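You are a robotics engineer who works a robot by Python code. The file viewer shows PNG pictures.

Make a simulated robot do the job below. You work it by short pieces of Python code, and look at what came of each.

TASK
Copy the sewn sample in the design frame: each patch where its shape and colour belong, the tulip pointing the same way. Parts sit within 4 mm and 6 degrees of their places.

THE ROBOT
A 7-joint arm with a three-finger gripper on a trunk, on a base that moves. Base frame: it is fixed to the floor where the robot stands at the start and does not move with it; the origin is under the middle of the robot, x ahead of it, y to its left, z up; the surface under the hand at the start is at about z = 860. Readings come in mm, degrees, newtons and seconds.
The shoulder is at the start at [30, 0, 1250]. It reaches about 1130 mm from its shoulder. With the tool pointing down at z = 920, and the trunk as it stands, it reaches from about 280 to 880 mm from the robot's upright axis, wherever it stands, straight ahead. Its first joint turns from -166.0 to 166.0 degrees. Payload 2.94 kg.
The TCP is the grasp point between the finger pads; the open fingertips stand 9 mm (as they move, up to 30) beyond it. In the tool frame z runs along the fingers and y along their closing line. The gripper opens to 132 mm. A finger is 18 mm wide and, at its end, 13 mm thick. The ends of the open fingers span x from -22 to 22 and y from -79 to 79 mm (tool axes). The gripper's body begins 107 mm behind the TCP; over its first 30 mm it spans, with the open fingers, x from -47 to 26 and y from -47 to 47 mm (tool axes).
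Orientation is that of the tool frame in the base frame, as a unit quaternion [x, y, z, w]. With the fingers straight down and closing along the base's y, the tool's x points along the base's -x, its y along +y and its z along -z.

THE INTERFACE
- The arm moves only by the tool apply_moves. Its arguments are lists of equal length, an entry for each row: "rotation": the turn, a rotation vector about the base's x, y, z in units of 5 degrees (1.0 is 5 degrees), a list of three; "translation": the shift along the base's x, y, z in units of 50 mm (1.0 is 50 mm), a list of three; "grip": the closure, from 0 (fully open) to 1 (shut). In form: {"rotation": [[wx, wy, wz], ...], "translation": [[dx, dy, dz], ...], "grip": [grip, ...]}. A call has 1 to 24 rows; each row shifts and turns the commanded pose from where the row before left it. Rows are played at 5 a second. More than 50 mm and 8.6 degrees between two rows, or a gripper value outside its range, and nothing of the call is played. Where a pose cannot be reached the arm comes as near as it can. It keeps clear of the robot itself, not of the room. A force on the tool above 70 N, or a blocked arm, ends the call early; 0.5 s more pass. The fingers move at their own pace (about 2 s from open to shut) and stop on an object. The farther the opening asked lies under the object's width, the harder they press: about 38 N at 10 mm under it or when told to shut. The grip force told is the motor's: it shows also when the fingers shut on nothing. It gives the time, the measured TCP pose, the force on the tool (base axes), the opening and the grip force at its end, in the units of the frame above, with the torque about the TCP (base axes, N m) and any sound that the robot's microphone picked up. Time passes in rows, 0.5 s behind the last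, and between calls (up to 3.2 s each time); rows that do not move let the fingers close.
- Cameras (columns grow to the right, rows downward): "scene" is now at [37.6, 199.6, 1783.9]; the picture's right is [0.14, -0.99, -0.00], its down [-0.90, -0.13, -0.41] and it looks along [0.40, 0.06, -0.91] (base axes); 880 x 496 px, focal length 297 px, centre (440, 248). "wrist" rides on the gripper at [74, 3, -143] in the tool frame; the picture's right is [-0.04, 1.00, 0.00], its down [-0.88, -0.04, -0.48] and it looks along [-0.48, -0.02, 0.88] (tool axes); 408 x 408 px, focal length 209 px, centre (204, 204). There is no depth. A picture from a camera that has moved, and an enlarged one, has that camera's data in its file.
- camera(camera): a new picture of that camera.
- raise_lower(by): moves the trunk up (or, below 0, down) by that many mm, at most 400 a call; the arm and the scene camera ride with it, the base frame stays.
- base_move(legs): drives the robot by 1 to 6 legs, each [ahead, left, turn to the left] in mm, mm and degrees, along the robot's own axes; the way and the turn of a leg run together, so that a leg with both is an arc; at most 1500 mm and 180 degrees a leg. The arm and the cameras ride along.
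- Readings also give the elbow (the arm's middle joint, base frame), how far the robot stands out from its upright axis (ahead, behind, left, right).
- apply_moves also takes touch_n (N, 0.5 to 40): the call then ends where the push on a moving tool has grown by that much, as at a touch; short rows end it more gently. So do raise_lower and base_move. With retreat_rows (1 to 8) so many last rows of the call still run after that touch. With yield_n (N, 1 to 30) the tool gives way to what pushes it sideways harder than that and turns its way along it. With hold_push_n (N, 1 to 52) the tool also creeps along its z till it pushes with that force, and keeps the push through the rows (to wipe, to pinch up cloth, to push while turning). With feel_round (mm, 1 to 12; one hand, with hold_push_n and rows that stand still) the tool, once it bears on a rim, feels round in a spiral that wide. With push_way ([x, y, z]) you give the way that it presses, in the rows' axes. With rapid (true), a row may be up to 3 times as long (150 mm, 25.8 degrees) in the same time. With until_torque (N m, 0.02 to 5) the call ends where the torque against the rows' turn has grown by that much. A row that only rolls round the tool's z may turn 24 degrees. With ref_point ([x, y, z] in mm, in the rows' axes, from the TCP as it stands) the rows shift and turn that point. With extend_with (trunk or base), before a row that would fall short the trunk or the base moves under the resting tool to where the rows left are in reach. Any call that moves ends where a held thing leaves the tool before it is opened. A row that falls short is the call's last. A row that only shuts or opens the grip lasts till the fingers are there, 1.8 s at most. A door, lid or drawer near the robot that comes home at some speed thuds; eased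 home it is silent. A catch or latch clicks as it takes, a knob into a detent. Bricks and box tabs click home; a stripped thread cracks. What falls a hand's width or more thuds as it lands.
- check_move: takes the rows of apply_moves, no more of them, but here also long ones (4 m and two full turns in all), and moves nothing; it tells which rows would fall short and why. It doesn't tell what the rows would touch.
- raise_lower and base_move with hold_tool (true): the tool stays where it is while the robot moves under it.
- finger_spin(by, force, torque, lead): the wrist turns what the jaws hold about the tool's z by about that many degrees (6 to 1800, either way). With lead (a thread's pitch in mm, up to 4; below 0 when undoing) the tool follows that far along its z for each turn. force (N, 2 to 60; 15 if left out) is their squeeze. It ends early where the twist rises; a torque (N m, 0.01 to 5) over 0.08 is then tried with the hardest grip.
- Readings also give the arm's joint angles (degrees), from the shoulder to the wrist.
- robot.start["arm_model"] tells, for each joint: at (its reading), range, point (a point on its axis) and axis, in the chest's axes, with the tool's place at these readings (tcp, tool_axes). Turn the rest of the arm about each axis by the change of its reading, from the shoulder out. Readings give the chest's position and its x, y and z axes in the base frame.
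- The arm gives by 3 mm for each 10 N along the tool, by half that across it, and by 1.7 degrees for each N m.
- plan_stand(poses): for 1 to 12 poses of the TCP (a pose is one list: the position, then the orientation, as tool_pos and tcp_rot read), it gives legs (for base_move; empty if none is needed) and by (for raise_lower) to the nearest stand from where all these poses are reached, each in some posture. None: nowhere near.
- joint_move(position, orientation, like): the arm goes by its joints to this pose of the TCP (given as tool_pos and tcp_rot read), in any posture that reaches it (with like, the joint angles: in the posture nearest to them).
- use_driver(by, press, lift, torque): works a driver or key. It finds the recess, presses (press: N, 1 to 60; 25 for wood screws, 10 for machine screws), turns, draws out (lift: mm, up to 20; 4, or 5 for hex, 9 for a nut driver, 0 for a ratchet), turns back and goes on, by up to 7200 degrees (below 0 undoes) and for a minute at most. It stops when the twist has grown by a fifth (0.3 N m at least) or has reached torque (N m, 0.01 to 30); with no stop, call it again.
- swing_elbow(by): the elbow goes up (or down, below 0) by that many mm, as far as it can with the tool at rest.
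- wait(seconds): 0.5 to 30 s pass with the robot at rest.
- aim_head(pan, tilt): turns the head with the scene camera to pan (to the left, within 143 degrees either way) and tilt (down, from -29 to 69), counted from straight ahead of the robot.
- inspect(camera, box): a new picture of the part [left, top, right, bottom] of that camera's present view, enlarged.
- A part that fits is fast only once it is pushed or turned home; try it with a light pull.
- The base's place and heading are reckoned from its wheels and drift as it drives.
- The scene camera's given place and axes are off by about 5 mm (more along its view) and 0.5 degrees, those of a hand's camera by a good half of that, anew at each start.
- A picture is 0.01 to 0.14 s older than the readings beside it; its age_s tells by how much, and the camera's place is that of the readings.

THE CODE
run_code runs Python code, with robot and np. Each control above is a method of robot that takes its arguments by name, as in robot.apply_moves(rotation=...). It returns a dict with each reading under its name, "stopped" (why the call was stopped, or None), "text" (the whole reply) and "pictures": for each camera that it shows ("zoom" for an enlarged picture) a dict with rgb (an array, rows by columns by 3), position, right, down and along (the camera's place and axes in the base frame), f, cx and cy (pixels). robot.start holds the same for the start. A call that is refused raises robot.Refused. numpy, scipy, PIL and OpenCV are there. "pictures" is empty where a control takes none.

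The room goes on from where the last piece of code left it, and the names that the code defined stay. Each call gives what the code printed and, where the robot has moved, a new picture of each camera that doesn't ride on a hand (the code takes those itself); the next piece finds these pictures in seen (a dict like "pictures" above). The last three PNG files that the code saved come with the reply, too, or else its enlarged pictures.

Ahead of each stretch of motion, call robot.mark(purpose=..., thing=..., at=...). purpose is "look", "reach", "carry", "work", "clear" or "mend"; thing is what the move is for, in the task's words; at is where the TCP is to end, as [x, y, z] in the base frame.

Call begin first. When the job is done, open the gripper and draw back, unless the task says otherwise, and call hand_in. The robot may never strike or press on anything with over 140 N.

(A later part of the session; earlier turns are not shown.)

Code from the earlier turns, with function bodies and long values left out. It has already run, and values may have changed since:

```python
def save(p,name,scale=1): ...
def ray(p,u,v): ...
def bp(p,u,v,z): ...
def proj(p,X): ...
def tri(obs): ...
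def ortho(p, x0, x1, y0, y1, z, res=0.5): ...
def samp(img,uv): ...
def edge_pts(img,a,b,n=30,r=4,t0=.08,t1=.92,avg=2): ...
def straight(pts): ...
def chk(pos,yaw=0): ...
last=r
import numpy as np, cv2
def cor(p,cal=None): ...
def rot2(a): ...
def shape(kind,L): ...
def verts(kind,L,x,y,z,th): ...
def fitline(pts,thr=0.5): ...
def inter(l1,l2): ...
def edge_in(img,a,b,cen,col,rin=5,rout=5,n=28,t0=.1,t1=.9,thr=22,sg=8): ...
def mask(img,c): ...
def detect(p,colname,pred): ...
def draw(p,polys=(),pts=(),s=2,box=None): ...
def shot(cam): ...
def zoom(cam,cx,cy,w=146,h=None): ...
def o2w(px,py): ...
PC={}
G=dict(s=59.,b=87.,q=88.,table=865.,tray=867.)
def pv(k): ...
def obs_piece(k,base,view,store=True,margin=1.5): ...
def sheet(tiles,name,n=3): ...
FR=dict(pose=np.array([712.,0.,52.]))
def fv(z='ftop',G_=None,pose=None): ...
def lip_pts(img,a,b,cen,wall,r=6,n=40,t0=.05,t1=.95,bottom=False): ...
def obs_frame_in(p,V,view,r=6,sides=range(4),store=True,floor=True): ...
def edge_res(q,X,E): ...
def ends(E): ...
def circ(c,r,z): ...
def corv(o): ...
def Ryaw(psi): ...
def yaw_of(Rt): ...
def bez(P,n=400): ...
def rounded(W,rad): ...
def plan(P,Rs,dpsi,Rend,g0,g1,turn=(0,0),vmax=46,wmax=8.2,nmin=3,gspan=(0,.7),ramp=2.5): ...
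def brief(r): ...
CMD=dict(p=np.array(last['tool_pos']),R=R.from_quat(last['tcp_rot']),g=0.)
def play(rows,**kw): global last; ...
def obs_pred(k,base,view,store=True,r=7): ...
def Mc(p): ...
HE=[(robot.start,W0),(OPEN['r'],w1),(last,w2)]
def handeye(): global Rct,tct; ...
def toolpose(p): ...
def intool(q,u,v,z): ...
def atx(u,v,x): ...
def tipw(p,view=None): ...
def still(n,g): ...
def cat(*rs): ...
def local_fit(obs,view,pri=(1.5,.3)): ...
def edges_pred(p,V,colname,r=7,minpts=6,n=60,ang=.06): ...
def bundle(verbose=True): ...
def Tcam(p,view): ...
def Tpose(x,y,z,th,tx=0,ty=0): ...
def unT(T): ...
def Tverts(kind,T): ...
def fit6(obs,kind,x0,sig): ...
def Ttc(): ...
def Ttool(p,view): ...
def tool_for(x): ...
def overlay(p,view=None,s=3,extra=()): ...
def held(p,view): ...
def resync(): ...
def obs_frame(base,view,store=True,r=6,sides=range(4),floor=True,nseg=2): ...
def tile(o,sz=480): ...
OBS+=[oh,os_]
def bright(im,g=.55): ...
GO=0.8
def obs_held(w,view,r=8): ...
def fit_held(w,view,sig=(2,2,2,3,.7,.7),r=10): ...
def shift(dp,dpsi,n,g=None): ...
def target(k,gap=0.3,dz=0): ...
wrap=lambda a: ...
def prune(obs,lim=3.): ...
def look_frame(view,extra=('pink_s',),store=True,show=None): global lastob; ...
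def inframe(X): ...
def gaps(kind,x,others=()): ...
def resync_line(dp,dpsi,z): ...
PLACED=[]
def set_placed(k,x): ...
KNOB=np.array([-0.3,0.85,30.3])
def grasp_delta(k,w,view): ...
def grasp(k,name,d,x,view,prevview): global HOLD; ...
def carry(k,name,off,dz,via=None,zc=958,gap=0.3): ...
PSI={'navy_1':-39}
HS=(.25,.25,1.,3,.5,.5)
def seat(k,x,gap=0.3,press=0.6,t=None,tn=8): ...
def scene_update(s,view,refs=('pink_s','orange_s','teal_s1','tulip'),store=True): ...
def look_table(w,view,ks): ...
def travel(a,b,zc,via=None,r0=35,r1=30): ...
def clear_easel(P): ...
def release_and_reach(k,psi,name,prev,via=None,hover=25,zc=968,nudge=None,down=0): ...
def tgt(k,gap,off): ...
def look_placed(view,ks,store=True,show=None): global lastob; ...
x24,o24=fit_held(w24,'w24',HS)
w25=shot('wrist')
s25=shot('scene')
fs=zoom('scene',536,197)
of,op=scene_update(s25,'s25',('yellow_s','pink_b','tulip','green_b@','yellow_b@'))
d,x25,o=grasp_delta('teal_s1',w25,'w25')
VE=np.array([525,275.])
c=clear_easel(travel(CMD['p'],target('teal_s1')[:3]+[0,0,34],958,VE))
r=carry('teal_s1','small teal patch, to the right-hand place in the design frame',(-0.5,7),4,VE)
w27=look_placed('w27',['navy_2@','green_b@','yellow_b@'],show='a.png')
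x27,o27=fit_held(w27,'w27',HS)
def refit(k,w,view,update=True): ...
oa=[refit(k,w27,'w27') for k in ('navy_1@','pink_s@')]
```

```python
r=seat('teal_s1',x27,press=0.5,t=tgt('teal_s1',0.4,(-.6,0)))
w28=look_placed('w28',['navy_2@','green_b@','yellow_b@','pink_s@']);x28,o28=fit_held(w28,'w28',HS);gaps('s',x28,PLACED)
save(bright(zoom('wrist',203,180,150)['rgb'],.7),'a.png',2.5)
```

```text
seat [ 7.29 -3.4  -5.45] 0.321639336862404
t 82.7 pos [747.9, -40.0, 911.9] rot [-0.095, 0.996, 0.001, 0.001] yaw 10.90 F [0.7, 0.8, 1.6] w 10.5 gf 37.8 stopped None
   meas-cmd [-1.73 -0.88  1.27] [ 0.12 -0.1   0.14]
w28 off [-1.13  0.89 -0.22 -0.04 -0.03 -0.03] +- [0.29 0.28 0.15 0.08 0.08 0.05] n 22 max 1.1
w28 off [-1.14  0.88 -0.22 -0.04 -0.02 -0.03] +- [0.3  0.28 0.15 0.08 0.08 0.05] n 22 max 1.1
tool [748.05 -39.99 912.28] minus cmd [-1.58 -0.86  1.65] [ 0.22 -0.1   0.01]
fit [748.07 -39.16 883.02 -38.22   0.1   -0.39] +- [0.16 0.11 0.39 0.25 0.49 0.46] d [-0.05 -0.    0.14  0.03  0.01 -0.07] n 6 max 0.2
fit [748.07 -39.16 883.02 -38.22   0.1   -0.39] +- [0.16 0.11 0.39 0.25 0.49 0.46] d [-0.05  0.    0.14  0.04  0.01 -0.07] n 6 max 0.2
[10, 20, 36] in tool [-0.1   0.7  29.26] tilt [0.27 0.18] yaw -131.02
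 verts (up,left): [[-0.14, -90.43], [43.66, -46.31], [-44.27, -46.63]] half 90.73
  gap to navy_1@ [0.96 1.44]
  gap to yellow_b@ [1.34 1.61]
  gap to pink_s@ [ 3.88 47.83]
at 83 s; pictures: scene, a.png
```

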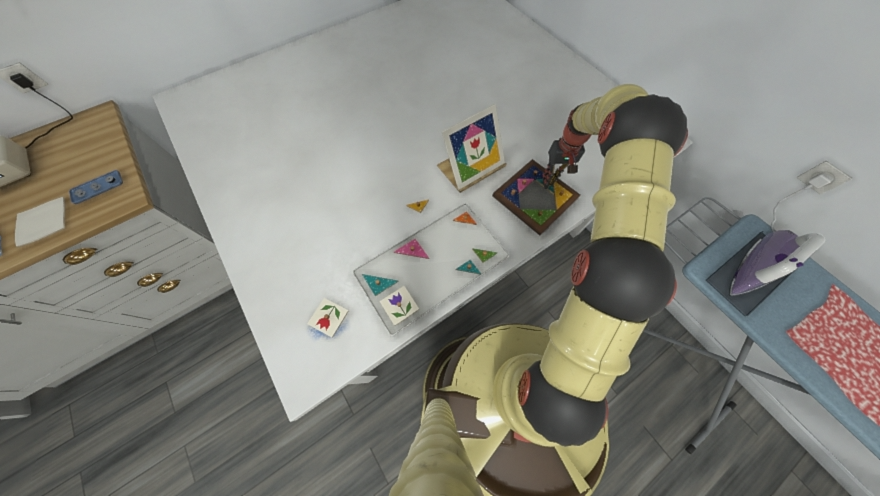

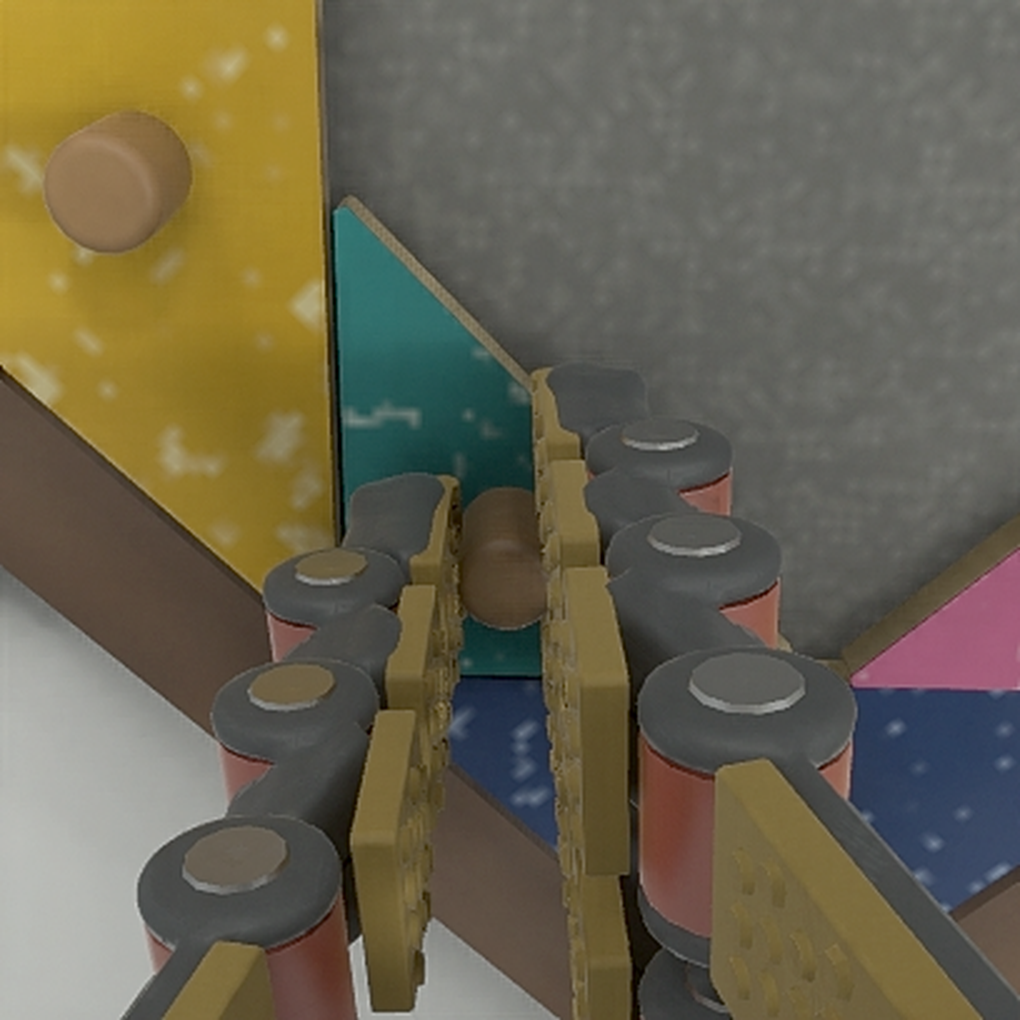

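```python
set_placed('teal_s1',x28)
VY=np.array([555,255.])
r=release_and_reach('yellow_s',15,'small yellow patch','small teal patch in the right-hand place',VY)
w29=shot('wrist');s29=shot('scene');HE.append((r,w29))
save(overlay(w29,None,2.5),'a.png')
fs=zoom('scene',536,197);save(fs,'b.png',1.5)
d,x29,o=grasp_delta('yellow_s',w29,'w29')
```

```text
easel 103.0
14 every row is in reach
t 83.7 pos [746.8, -38.2, 911.4] rot [-0.095, 0.996, 0.001, 0.0] yaw 10.90 F [-0.2, 0.1, 1.2] w 25.9 gf 0.0 stopped None
   meas-cmd [-2.83  0.92  0.77] [0.11 0.01 0.14]
t 87.6 pos [600.5, 414.8, 923.7] rot [-0.127, 0.992, -0.001, 0.001] yaw 14.59 F [0.4, -0.1, 1.5] w 25.9 gf 0.1 stopped None
   meas-cmd [-1.21 -0.29 -0.08] [-0.1  -0.13 -0.41]
fit [ 602.59  414.77  868.7  -155.68    0.     -0.02] +- [0.14 0.08 0.41 0.27 0.15 0.15] d [ 0.88 -0.32  0.52 -0.07  0.   -0.02] n 6 max 0.3
delta [ -0.04  -0.57 -25.37] tool-cmd [ 0.77 -0.63  0.89]
at 88 s; pictures: scene, a.png, b.png
```

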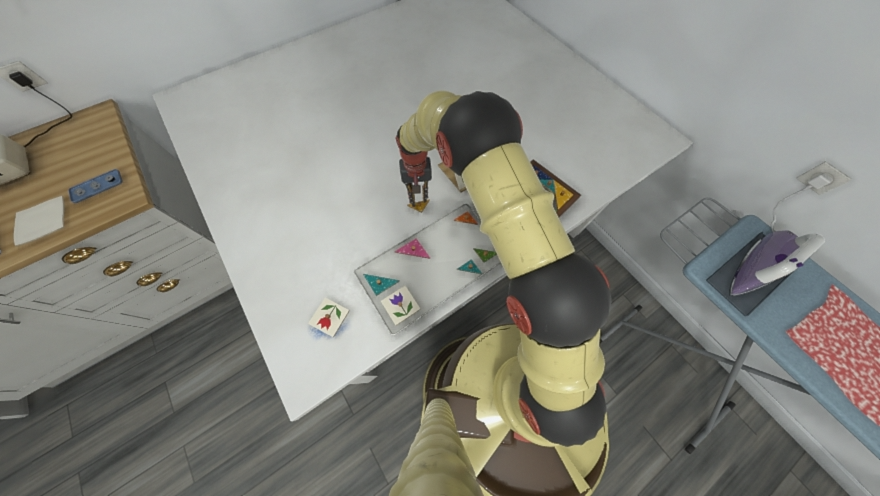

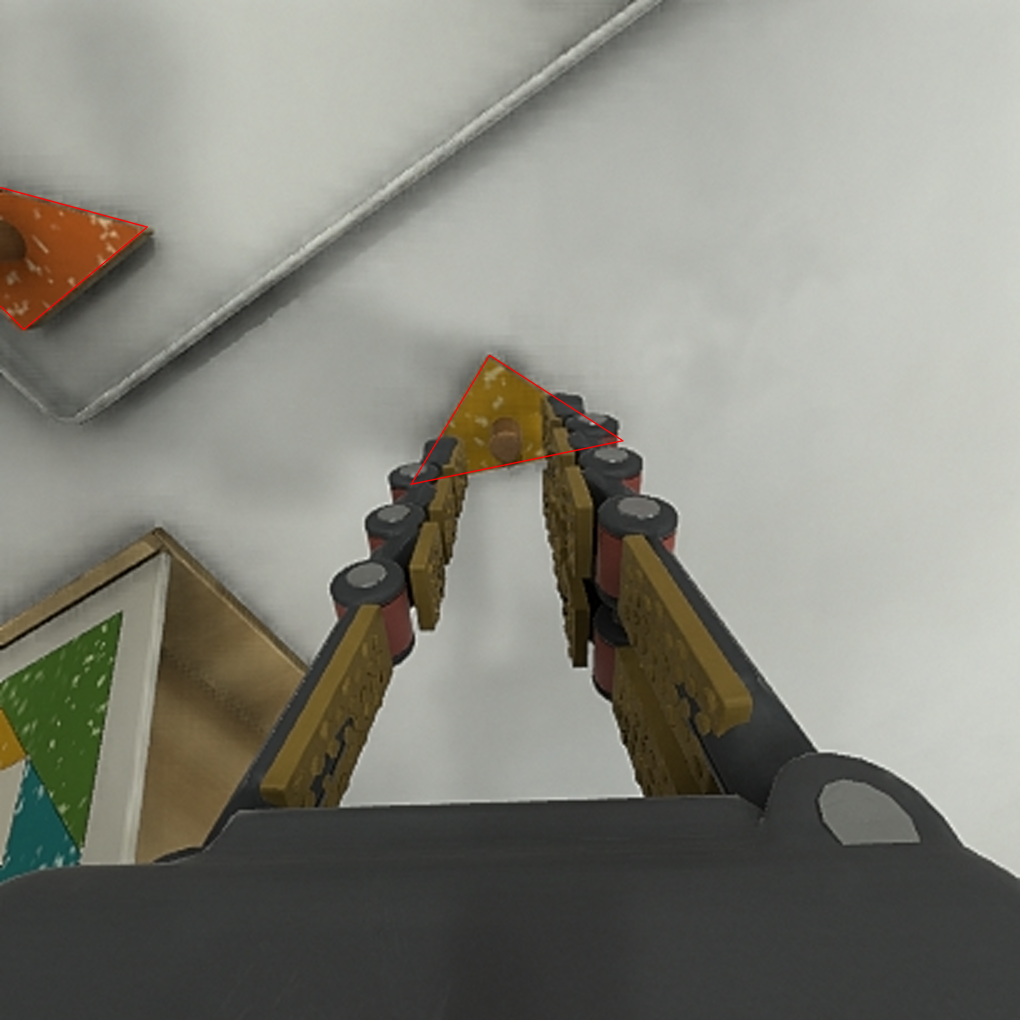

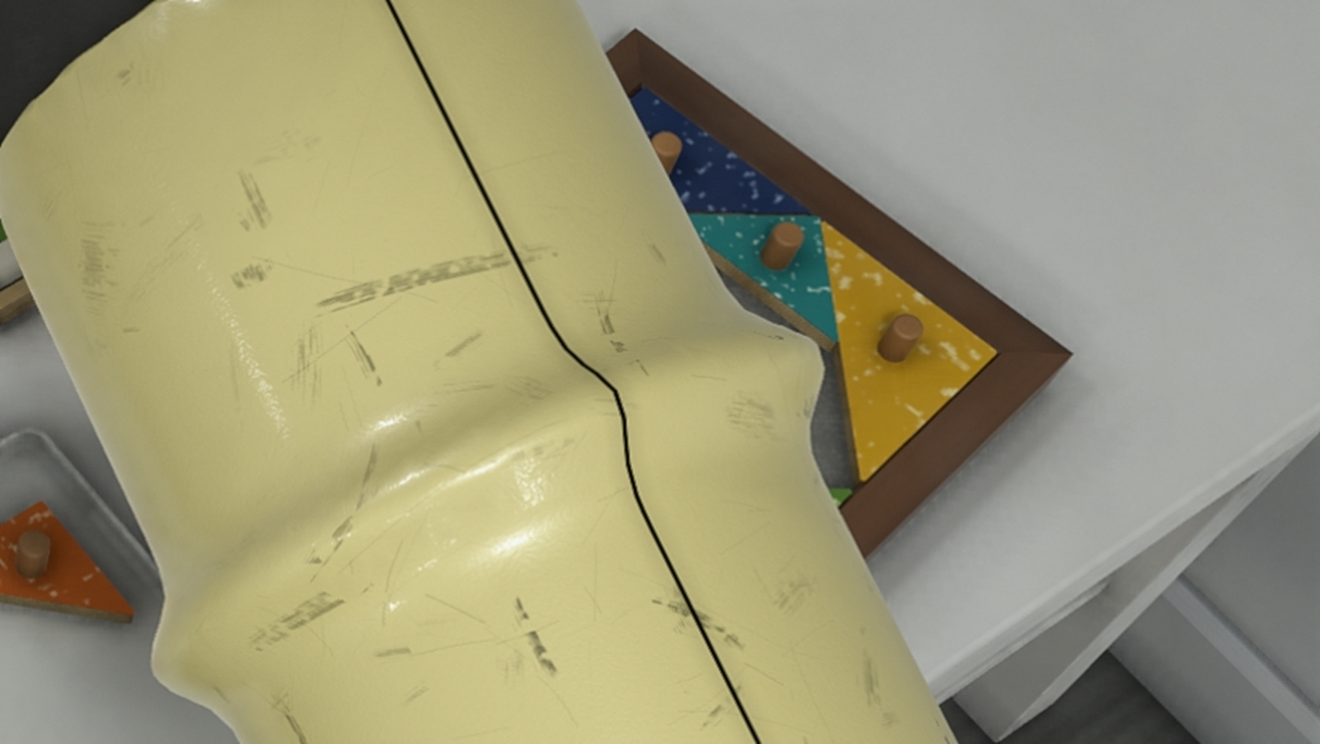

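```python
w30,x30=grasp('yellow_s','small yellow patch',d,x29,'w30','w29')
```

```text
t 89.7 pos [600.7, 412.6, 898.0] rot [-0.132, 0.991, -0.002, 0.0] yaw 15.17 F [0.5, -0.6, 0.4] w 10.4 gf 37.7 stopped None
   meas-cmd [-0.96 -1.92 -0.41] [-0.23 -0.03  0.17]
fit [ 601.77  415.45  868.22 -153.21    0.07    0.05] +- [0.14 0.07 0.4  0.16 0.36 0.37] d [-0.06 -0.13  1.18  2.46  0.07  0.07] n 6 max 0.6
fit [ 601.75  415.43  868.27 -153.21    0.06    0.04] +- [0.14 0.07 0.41 0.16 0.36 0.37] d [-0.09 -0.15  1.24  2.47  0.06  0.06] n 6 max 0.7
[39, 9, 27] in tool [-0.18  0.73 29.36] tilt [ 0.03 -0.15] yaw -11.73
at 90 s; pictures: scene, a.png
```

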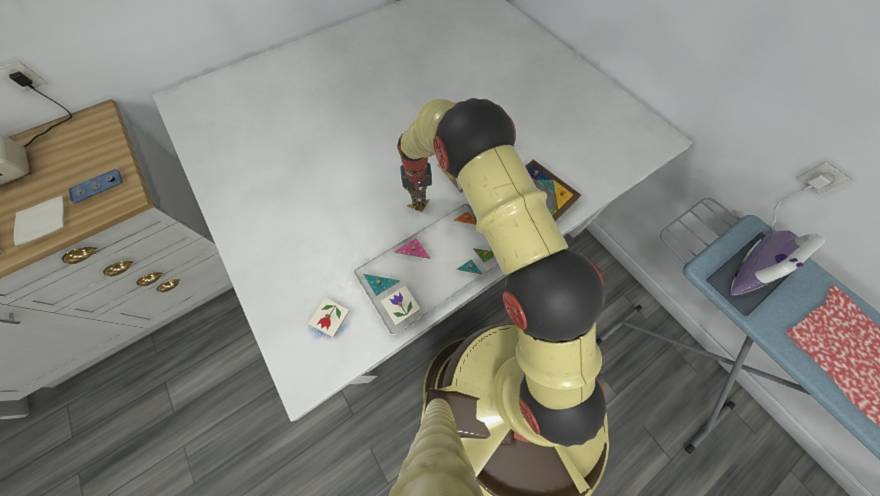

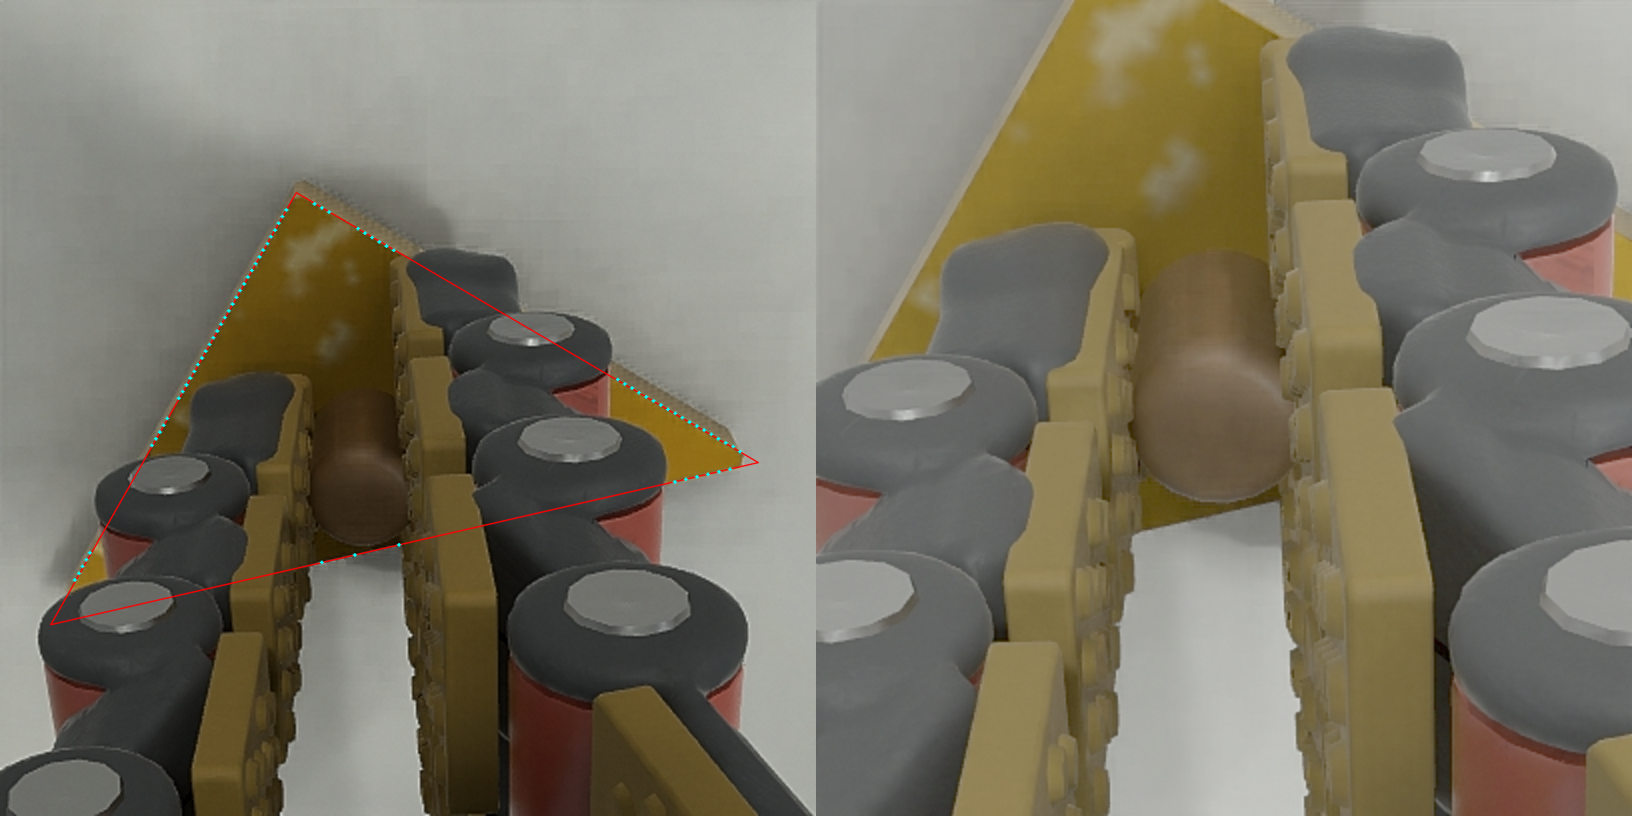

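```python
PSI['yellow_s']=40
c=clear_easel(travel(CMD['p'],target('yellow_s')[:3]+[0,0,34],958,VY+[15,0]));print(c);assert c>95
r=carry('yellow_s','small yellow patch, to the bottom place in the design frame',(8.5,0),4,VY+[15,0])
assert not r['stopped']
w31=look_placed('w31',['navy_2@','navy_1@','green_b@','yellow_b@']);x31,o31=fit_held(w31,'w31',HS)
oa=[refit(k,w31,'w31') for k in ('teal_s1@',)]
gaps('s',x31,PLACED)
sheet([tile(o) for o in lastob+oa+[o31]],'a.png',3)
save(overlay(w31,'w31',2.5,[held(w31,'w31')]),'b.png')
```

```text
101.3365618581198
rows 16 to [667.97 -42.87 915.9 ] 39.84458730719314
t 93.5 pos [666.8, -44.6, 914.8] rot [-0.34, 0.94, 0.003, 0.0] yaw 39.77 F [0.2, 0.5, -0.7] w 10.4 gf 37.4 stopped None
   meas-cmd [-1.17 -1.73 -1.1 ] [ 0.32  0.12 -0.07]
w31 off [-0.84 -1.06 -1.26  0.03 -0.03 -0.03] +- [0.28 0.21 0.09 0.05 0.07 0.04] n 22 max 1.7
w31 off [-0.85 -1.06 -1.26  0.03 -0.03 -0.02] +- [0.28 0.21 0.09 0.05 0.07 0.04] n 22 max 1.6
tool [666.41 -44.54 914.93] minus cmd [-1.56 -1.67 -0.97] [ 0.27  0.18 -0.21]
fit [ 666.03  -43.71  885.58 -128.66    0.45    0.3 ] +- [0.12 0.09 0.39 0.17 0.43 0.42] d [ 0.05  0.01  0.01 -0.02  0.04  0.05] n 6 max 0.2
fit [ 666.03  -43.7   885.52 -128.68    0.47    0.33] +- [0.12 0.09 0.39 0.17 0.43 0.42] d [ 0.05  0.02 -0.05 -0.04  0.06  0.08] n 6 max 0.3
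[37, 10, 27] in tool [-0.23  0.72 29.41] tilt [ 0.   -0.25] yaw -11.69
teal_s1@ [17, 11, 53] fit [747.85 -40.53 882.54 -38.08  -0.     0.  ] +- [0.07 0.08 0.01 0.1  0.01 0.01] d [-0.22 -1.37  0.    0.13 -0.    0.  ] n 6 max 1.7
 verts (up,left): [[-1.29, -91.12], [42.41, -46.89], [-45.51, -47.42]] half 90.73
 verts (up,left): [[-84.1, 0.45], [-40.33, -43.7], [-39.95, 44.22]] half 90.73
  gap to green_b@ [5.58 5.81]
  gap to yellow_b@ [6.19 6.42]
  gap to teal_s1@ [ 3.68 48.1 ]
at 93 s; pictures: scene, a.png, b.png
```

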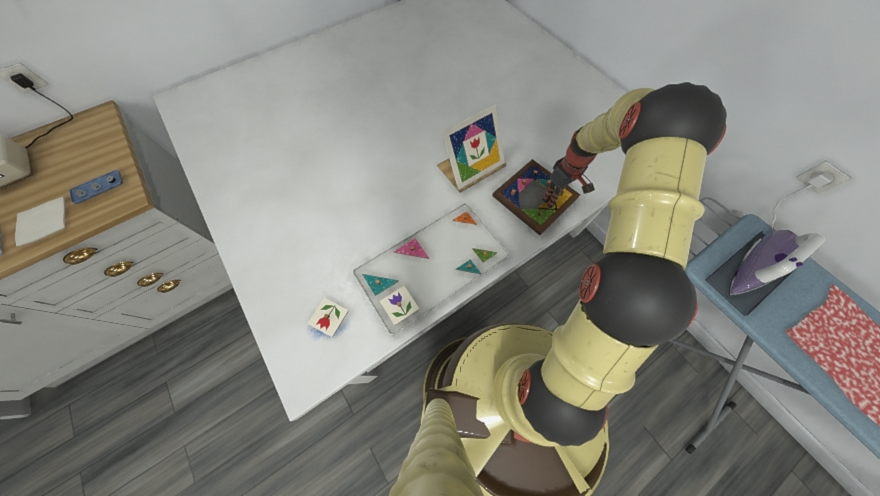

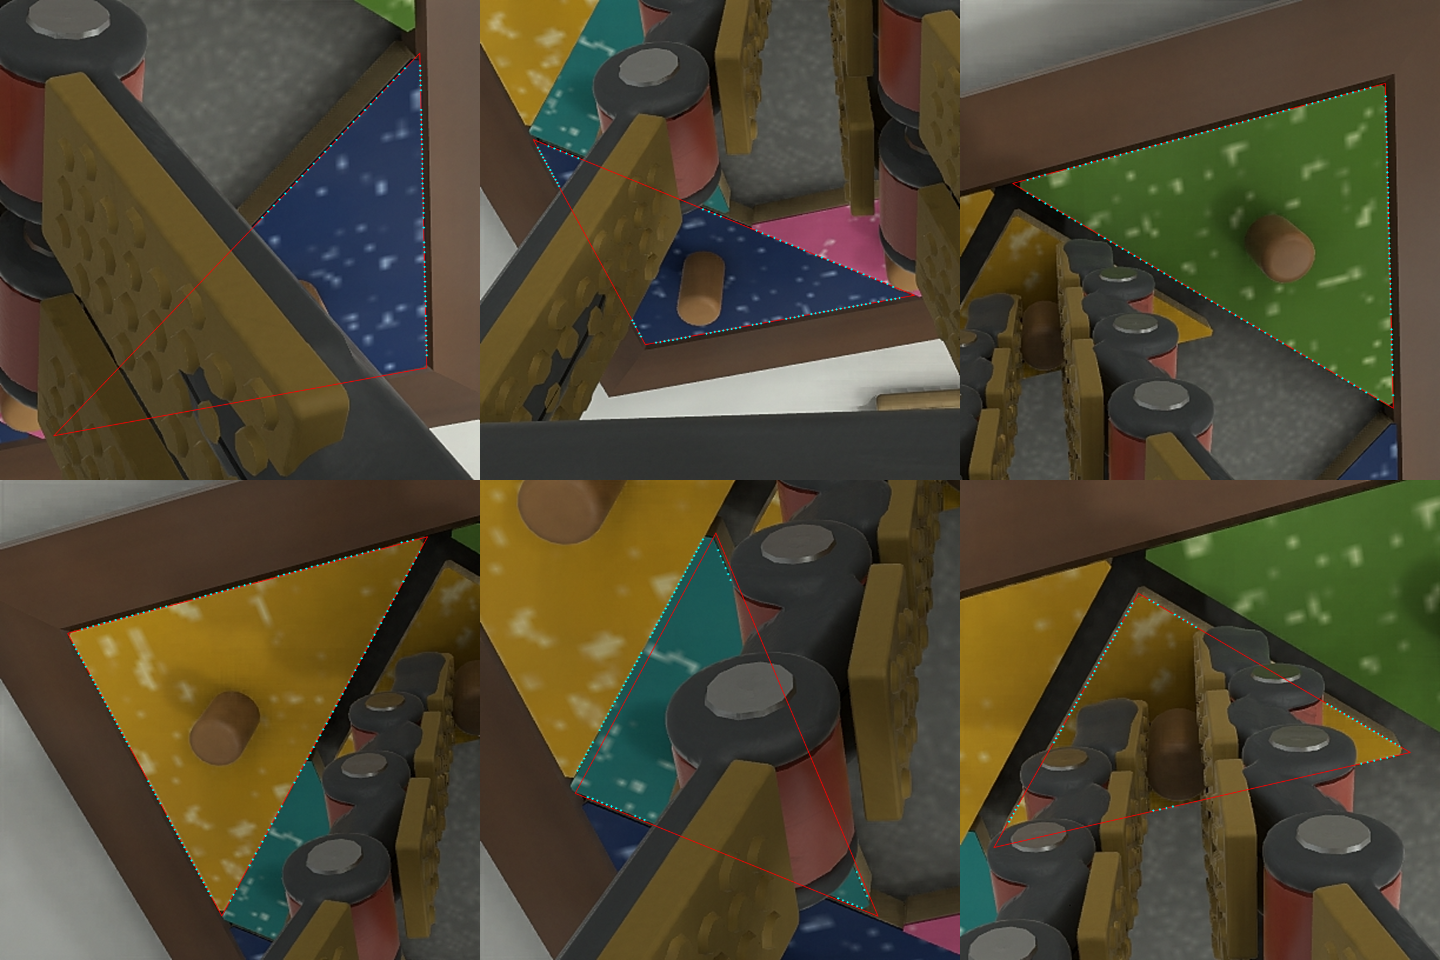

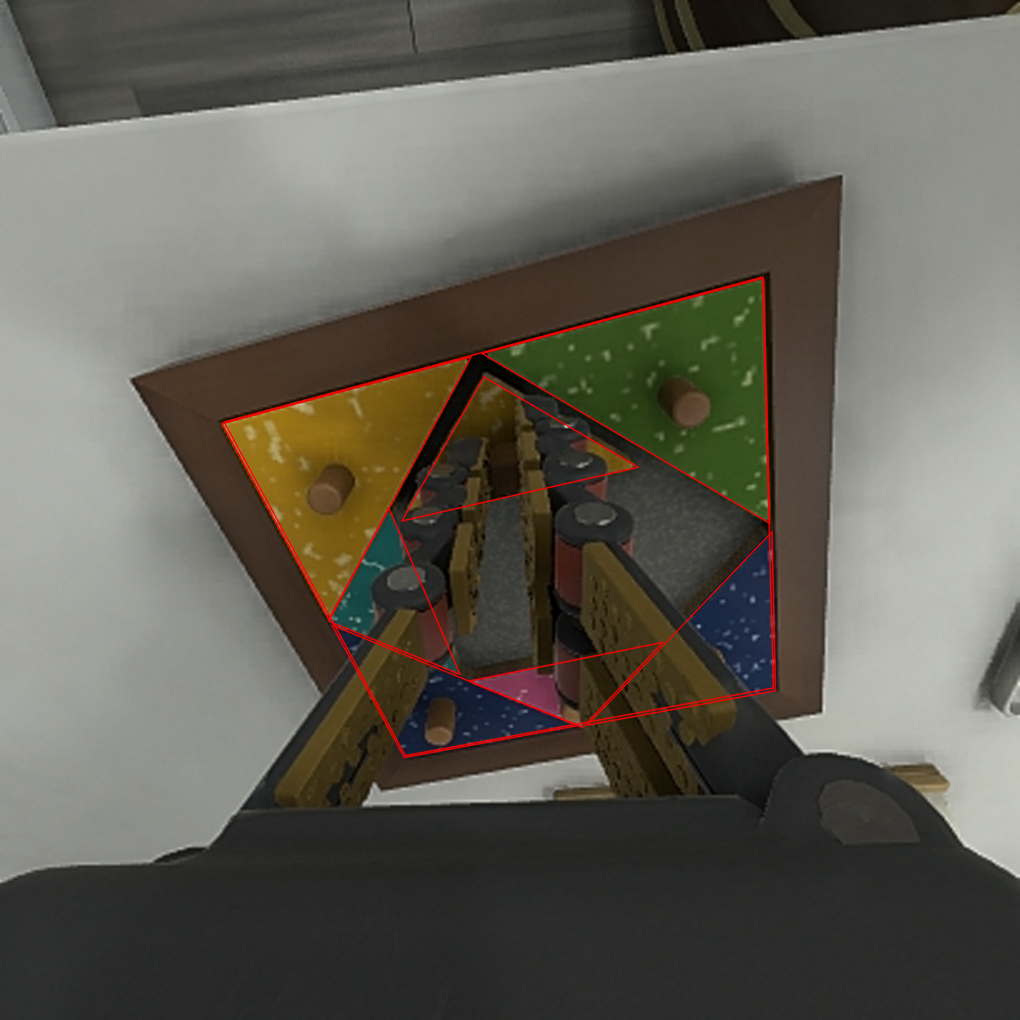

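```python
r=seat('yellow_s',x31,press=0.3,t=tgt('yellow_s',0.0,(0,-.2)))
w32=look_placed('w32',['navy_2@','navy_1@','green_b@','yellow_b@']);x32,o32=fit_held(w32,'w32',HS);gaps('s',x32,PLACED)
save(bright(zoom('wrist',203,180,150)['rgb'],.7),'a.png',2.5)
```

```text
seat [-3.71 -5.51 -3.28] 0.2520604334804375
t 95.0 pos [662.9, -50.1, 912.8] rot [-0.344, 0.939, 0.0, -0.001] yaw 40.24 F [0.2, 0.1, 0.1] w 10.4 gf 37.7 stopped None
   meas-cmd [-1.36 -1.71  0.18] [-0.04  0.11  0.14]
w32 off [ 0.58 -0.75 -1.46  0.02 -0.02  0.01] +- [0.27 0.2  0.1  0.05 0.06 0.04] n 22 max 1.4
w32 off [ 0.57 -0.76 -1.46  0.01 -0.01  0.01] +- [0.27 0.2  0.1  0.05 0.06 0.04] n 22 max 1.5
tool [662.24 -50.21 912.33] minus cmd [-2.02 -1.83 -0.29] [-0.14  0.19  0.06]
fit [ 661.89  -49.57  882.89 -128.07    0.03    0.5 ] +- [0.12 0.09 0.39 0.17 0.43 0.42] d [ 0.04  0.02 -0.03  0.09 -0.02  0.15] n 6 max 0.3
fit [ 661.9   -49.57  882.9  -128.07    0.03    0.49] +- [0.12 0.09 0.39 0.17 0.43 0.42] d [ 0.05  0.01 -0.01  0.08 -0.03  0.14] n 6 max 0.3
[39, 11, 27] in tool [-0.27  0.7  29.43] tilt [-0.12 -0.32] yaw -11.77
 verts (up,left): [[-91.28, -0.27], [-47.04, -43.96], [-47.58, 43.96]] half 90.73
  gap to green_b@ [0.59 1.03]
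  gap to yellow_b@ [0.84 1.72]
  gap to teal_s1@ [ 3.47 47.42]
at 95 s; pictures: scene, a.png
```

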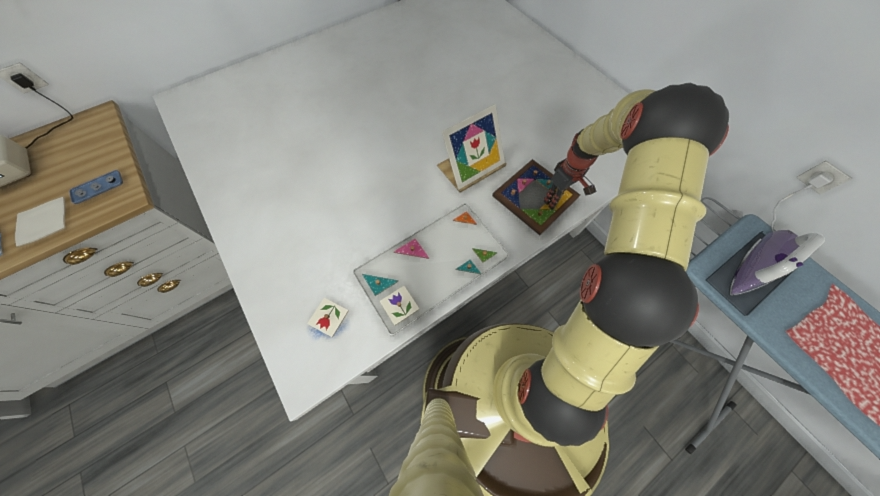

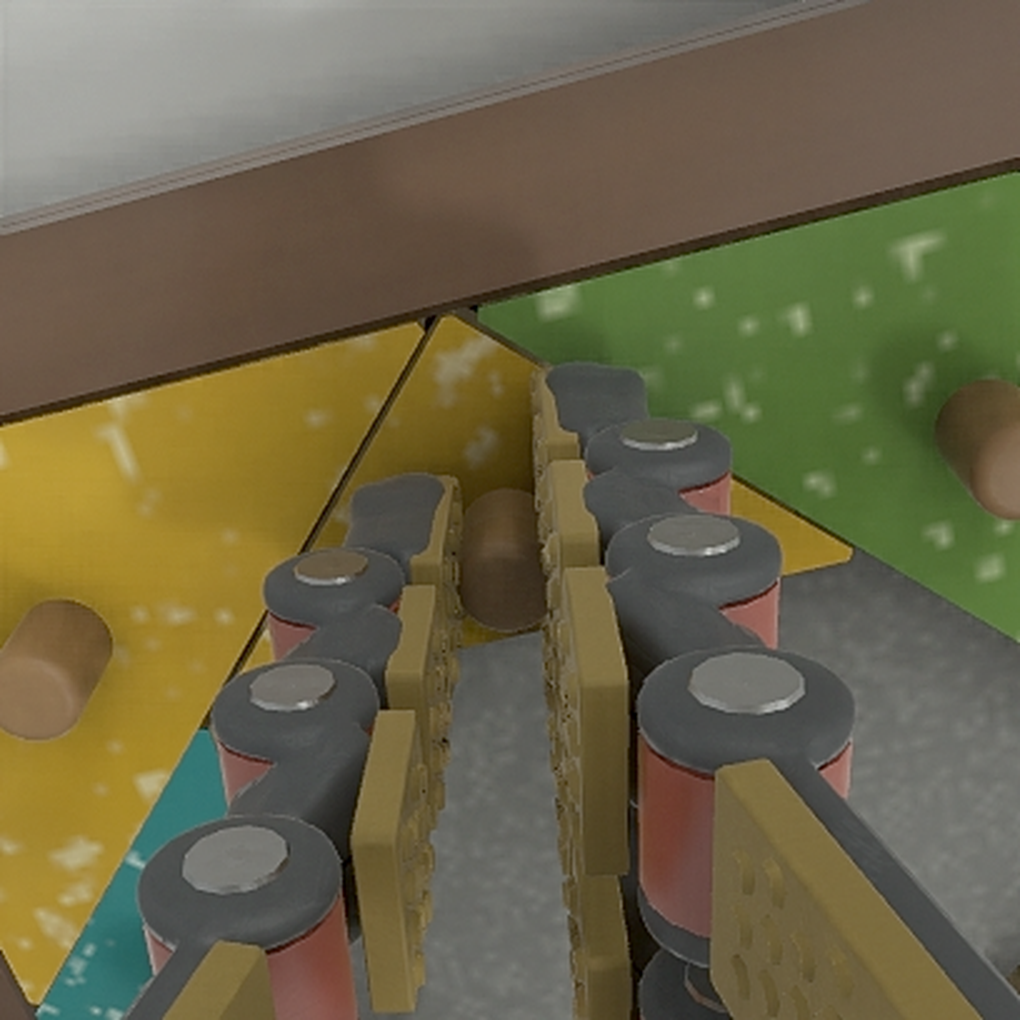

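```python
GR=0.865
def release_and_reach(k,psi,name,prev,via=None,hover=25,zc=968,nudge=None,down=0):
    un=float(np.clip(last['wrist_force'][2]*0.35,0,2));un=un if un>.45 else -down
    pre=np.r_[rot2(FR['pose'][2])@np.array(nudge if nudge is not None else (0,0),float),un]
    a=CMD['p']+pre;b=np.r_[PC[k]['pose'][:2],G[PC[k]['on']]+KNOB[2]+hover]
    P=travel(a,b,zc,via);print('easel',clear_easel(P).round());assert clear_easel(P)>85
    rows=plan(P,CMD['R'],psi-CMD['psi'],Ryaw(psi),GO,GO,turn=(25,8),vmax=48,ramp=2.2);rows['grip'][0]=GR
    assert len(rows['grip'])<=24,len(rows['grip'])
    c=robot.check_move(**rows)['text'];print(len(rows['grip']),c);assert 'every row' in c
    robot.mark(purpose='clear',thing=prev,at=np.r_[a[:2],a[2]+30].round(1).tolist())
    r=play(cat(shift(pre,0,1),still(1,GR)) if pre.any() else still(1,GR));assert r['gripper_width']>16
    robot.mark(purpose='reach',thing=name,at=(b-[0,0,hover]).round(1).tolist())
    r=play(rows);CMD['psi']=psi;return r
set_placed('yellow_s',x32)
r=release_and_reach('teal_s2',-35,'small teal patch in the tray','small yellow patch in the bottom place',zc=964)
w33=shot('wrist');s33=shot('scene');HE.append((r,w33))
save(overlay(w33,None,2.5),'a.png')
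ob=look_table(w33,'w33',['teal_s2','green_s','orange_s'])
d,x33,o=grasp_delta('teal_s2',w33,'w33')
```

```text
easel 236.0
12 every row is in reach
t 95.8 pos [663.1, -47.8, 911.7] rot [-0.344, 0.939, 0.0, 0.002] yaw 40.24 F [-0.3, -0.2, 0.6] w 18.1 gf 0.1 stopped None
   meas-cmd [-1.16  0.59 -0.92] [ 0.08 -0.22  0.14]
t 98.7 pos [389.5, 212.7, 928.7] rot [0.3, 0.954, -0.003, -0.001] yaw -34.91 F [0.2, 0.5, 0.0] w 26.2 gf 0.0 stopped None
   meas-cmd [-0.79  0.81  0.89] [-0.29  0.21  0.09]
w33 off [ 0.89 -0.27 -0.74  0.02 -0.01 -0.08] +- [0.27 0.37 0.26 0.09 0.06 0.04] n 16 max 0.7
w33 off [ 0.9  -0.24 -0.75  0.02 -0.02 -0.08] +- [0.27 0.37 0.26 0.09 0.06 0.04] n 16 max 0.8
fit [390.25 211.85 872.27  -2.84  -0.    -0.  ] +- [0.13 0.13 0.38 0.16 0.15 0.15] d [-0.04 -0.04  0.06 -0.04 -0.   -0.  ] n 6 max 0.0
delta [  0.07  -0.94 -26.3 ] tool-cmd [-0.76  0.44  1.36]
at 99 s; pictures: scene, a.png
```

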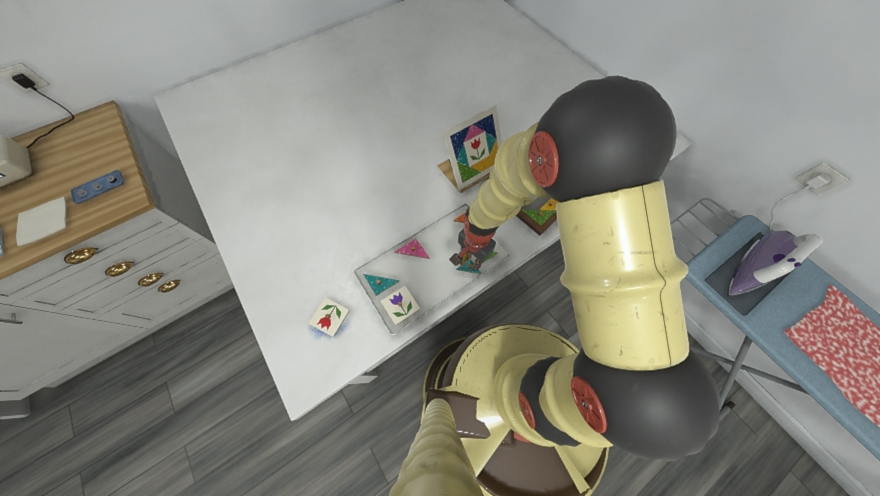

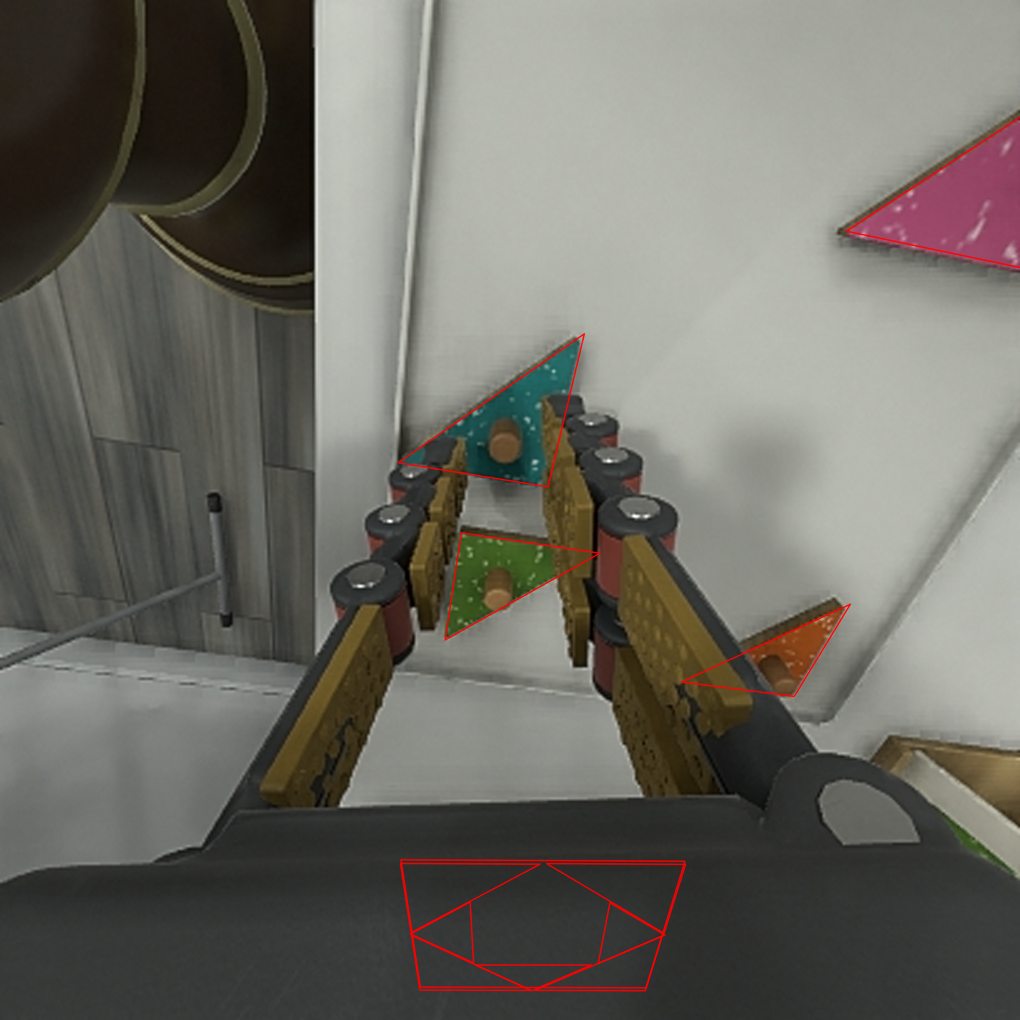

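```python
w34,x34=grasp('teal_s2','small teal patch in the tray',d+[0.3,0.3,0.5],x33,'w34','w33')
```

```text
t 100.9 pos [390.2, 211.3, 902.6] rot [0.3, 0.954, 0.0, 0.002] yaw -34.91 F [-0.1, -0.4, 0.0] w 10.1 gf 35.0 stopped None
   meas-cmd [-0.46  0.05  0.59] [-0.07 -0.22  0.09]
fit [388.76 210.49 870.78  -3.72  -0.03  -0.06] +- [0.14 0.12 0.36 0.17 0.39 0.35] d [-0.06 -0.13  0.79 -0.88 -0.03 -0.06] n 6 max 0.2
fit [388.77 210.49 870.78  -3.73  -0.03  -0.05] +- [0.13 0.12 0.36 0.17 0.39 0.35] d [-0.05 -0.12  0.8  -0.89 -0.03 -0.05] n 6 max 0.2
[22, 40, 19] in tool [-0.33  0.72 29.81] tilt [-0.23 -0.05] yaw 148.88
at 101 s; pictures: scene, a.png
```

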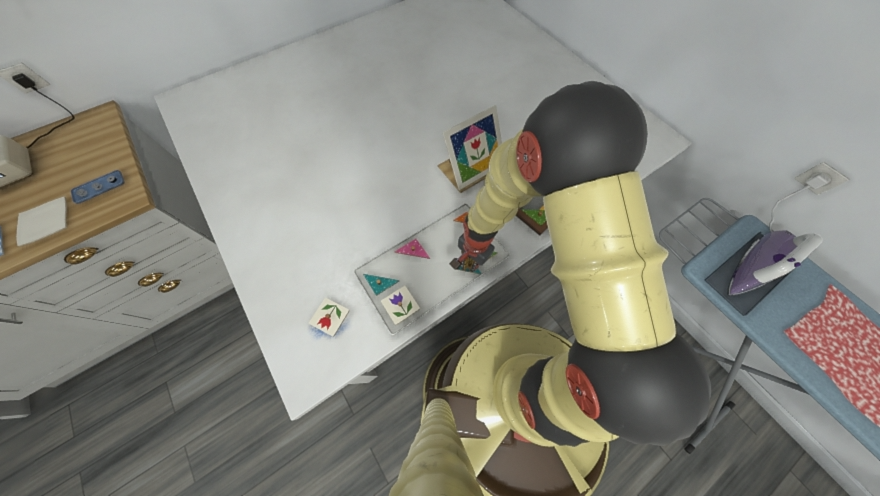

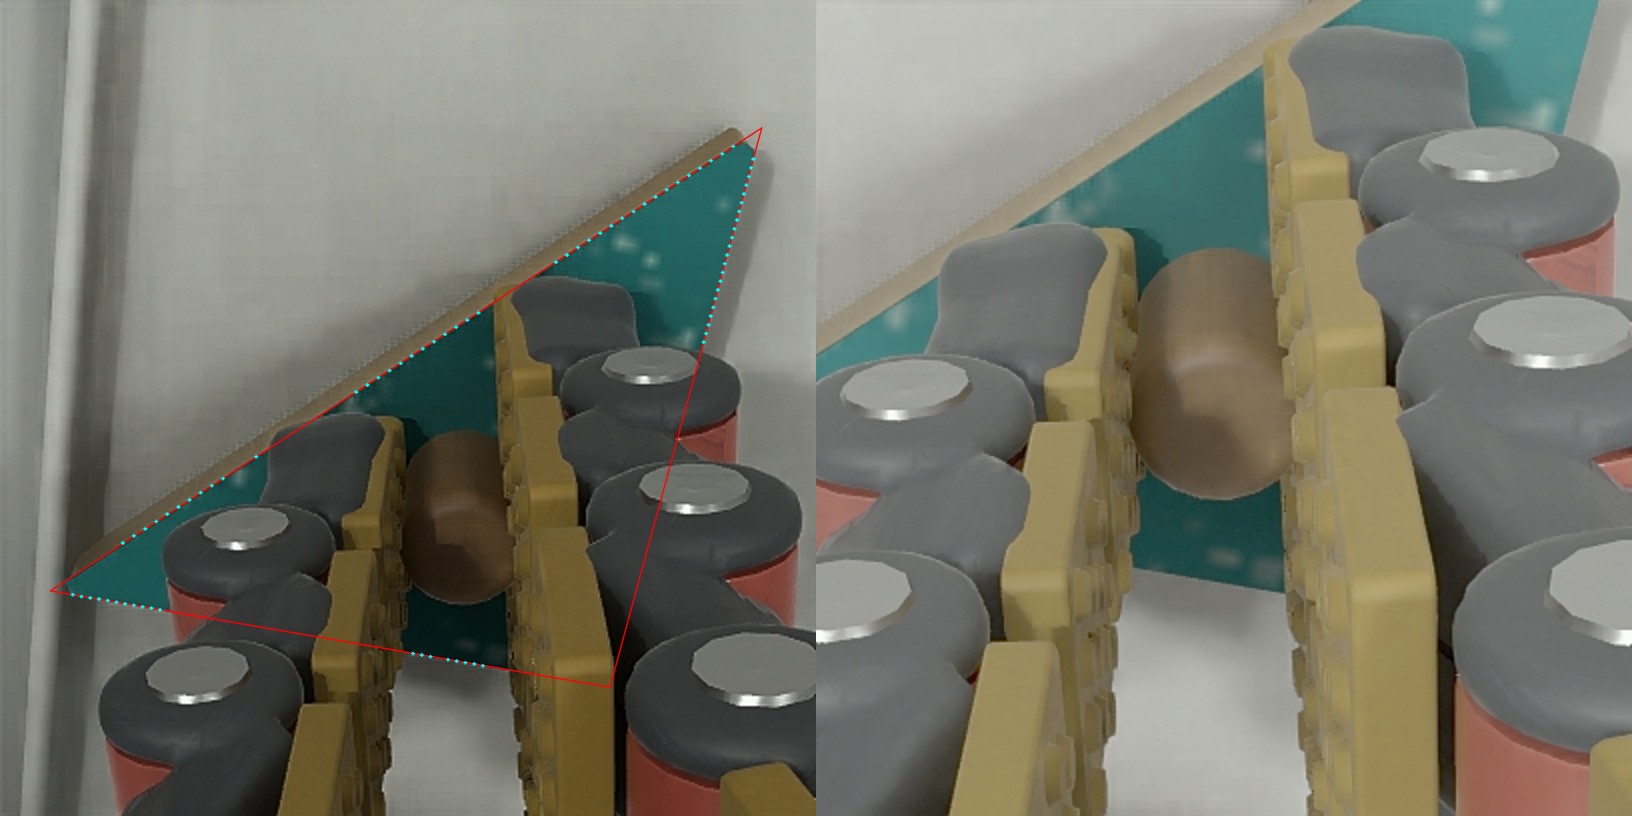

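```python
PSI['teal_s2']=110;DRIFT=np.array([6.,6.])
r=carry('teal_s2','second small teal patch, to the left-hand place in the design frame',(1.6,-7),5);DRIFT=np.zeros(2)
assert not r['stopped']
w35=look_placed('w35',['navy_2@','navy_1@','green_b@','yellow_b@','pink_s@']);x35,o35=fit_held(w35,'w35',HS)
oa=[refit(k,w35,'w35') for k in ('teal_s1@','yellow_s@')]
gaps('s',x35,PLACED)
sheet([tile(o) for o in lastob+oa+[o35]],'a.png',4)
save(overlay(w35,'w35',2.5,[held(w35,'w35')]),'b.png')
```

```text
rows 22 to [659.73  33.86 917.34] 110.44987028428079
t 105.8 pos [658.4, 34.8, 917.8] rot [0.821, -0.571, 0.002, 0.003] yaw 110.36 F [-0.1, 0.1, -1.0] w 10.1 gf 37.8 stopped None
   meas-cmd [-1.33  0.94  0.46] [-0.41  0.01 -0.09]
w35 off [ 0.46 -1.59 -2.06 -0.09 -0.03 -0.  ] +- [0.29 0.3  0.13 0.09 0.07 0.05] n 28 max 1.1
w35 off [ 0.44 -1.6  -2.06 -0.09 -0.02 -0.  ] +- [0.29 0.3  0.13 0.09 0.07 0.05] n 28 max 1.1
tool [658.47  34.07 918.2 ] minus cmd [-1.26  0.21  0.85] [-0.31  0.02 -0.07]
fit [657.55  33.96 888.53 141.78  -0.52   0.14] +- [0.11 0.14 0.37 0.18 0.46 0.42] d [-0.12 -0.01  0.14  0.28  0.03  0.16] n 6 max 0.4
fit [657.54  33.96 888.54 141.79  -0.52   0.13] +- [0.11 0.14 0.37 0.18 0.46 0.42] d [-0.13 -0.01  0.15  0.28  0.02  0.15] n 6 max 0.3
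[23, 40, 21] in tool [-0.36  0.84 29.66] tilt [-0.16 -0.18] yaw 148.59
teal_s1@ [55, 44, 46] fit [747.8  -40.61 882.54 -38.26  -0.    -0.  ] +- [0.06 0.07 0.01 0.11 0.01 0.01] d [-0.05 -0.07  0.   -0.17 -0.   -0.  ] n 6 max 1.5
 verts (up,left): [[-1.47, -91.12], [42.37, -47.03], [-45.56, -47.29]] half 90.73
yellow_s@ [52, 53, 56] fit [ 661.97  -48.67  882.54 -127.94   -0.      0.  ] +- [0.07 0.05 0.01 0.12 0.01 0.01] d [ 0.07  0.9   0.    0.13 -0.    0.  ] n 6 max 1.0
 verts (up,left): [[-90.52, 0.16], [-46.19, -43.43], [-46.93, 44.5]] half 90.73
 verts (up,left): [[0.66, 84.55], [-43.14, 40.42], [44.78, 40.75]] half 90.73
  gap to navy_2@ [5.13 5.46]
  gap to green_b@ [5.95 6.24]
  gap to pink_s@ [ 2.46 46.45]
  gap to yellow_s@ [ 3.76 47.93]
at 106 s; pictures: scene, a.png, b.png
```

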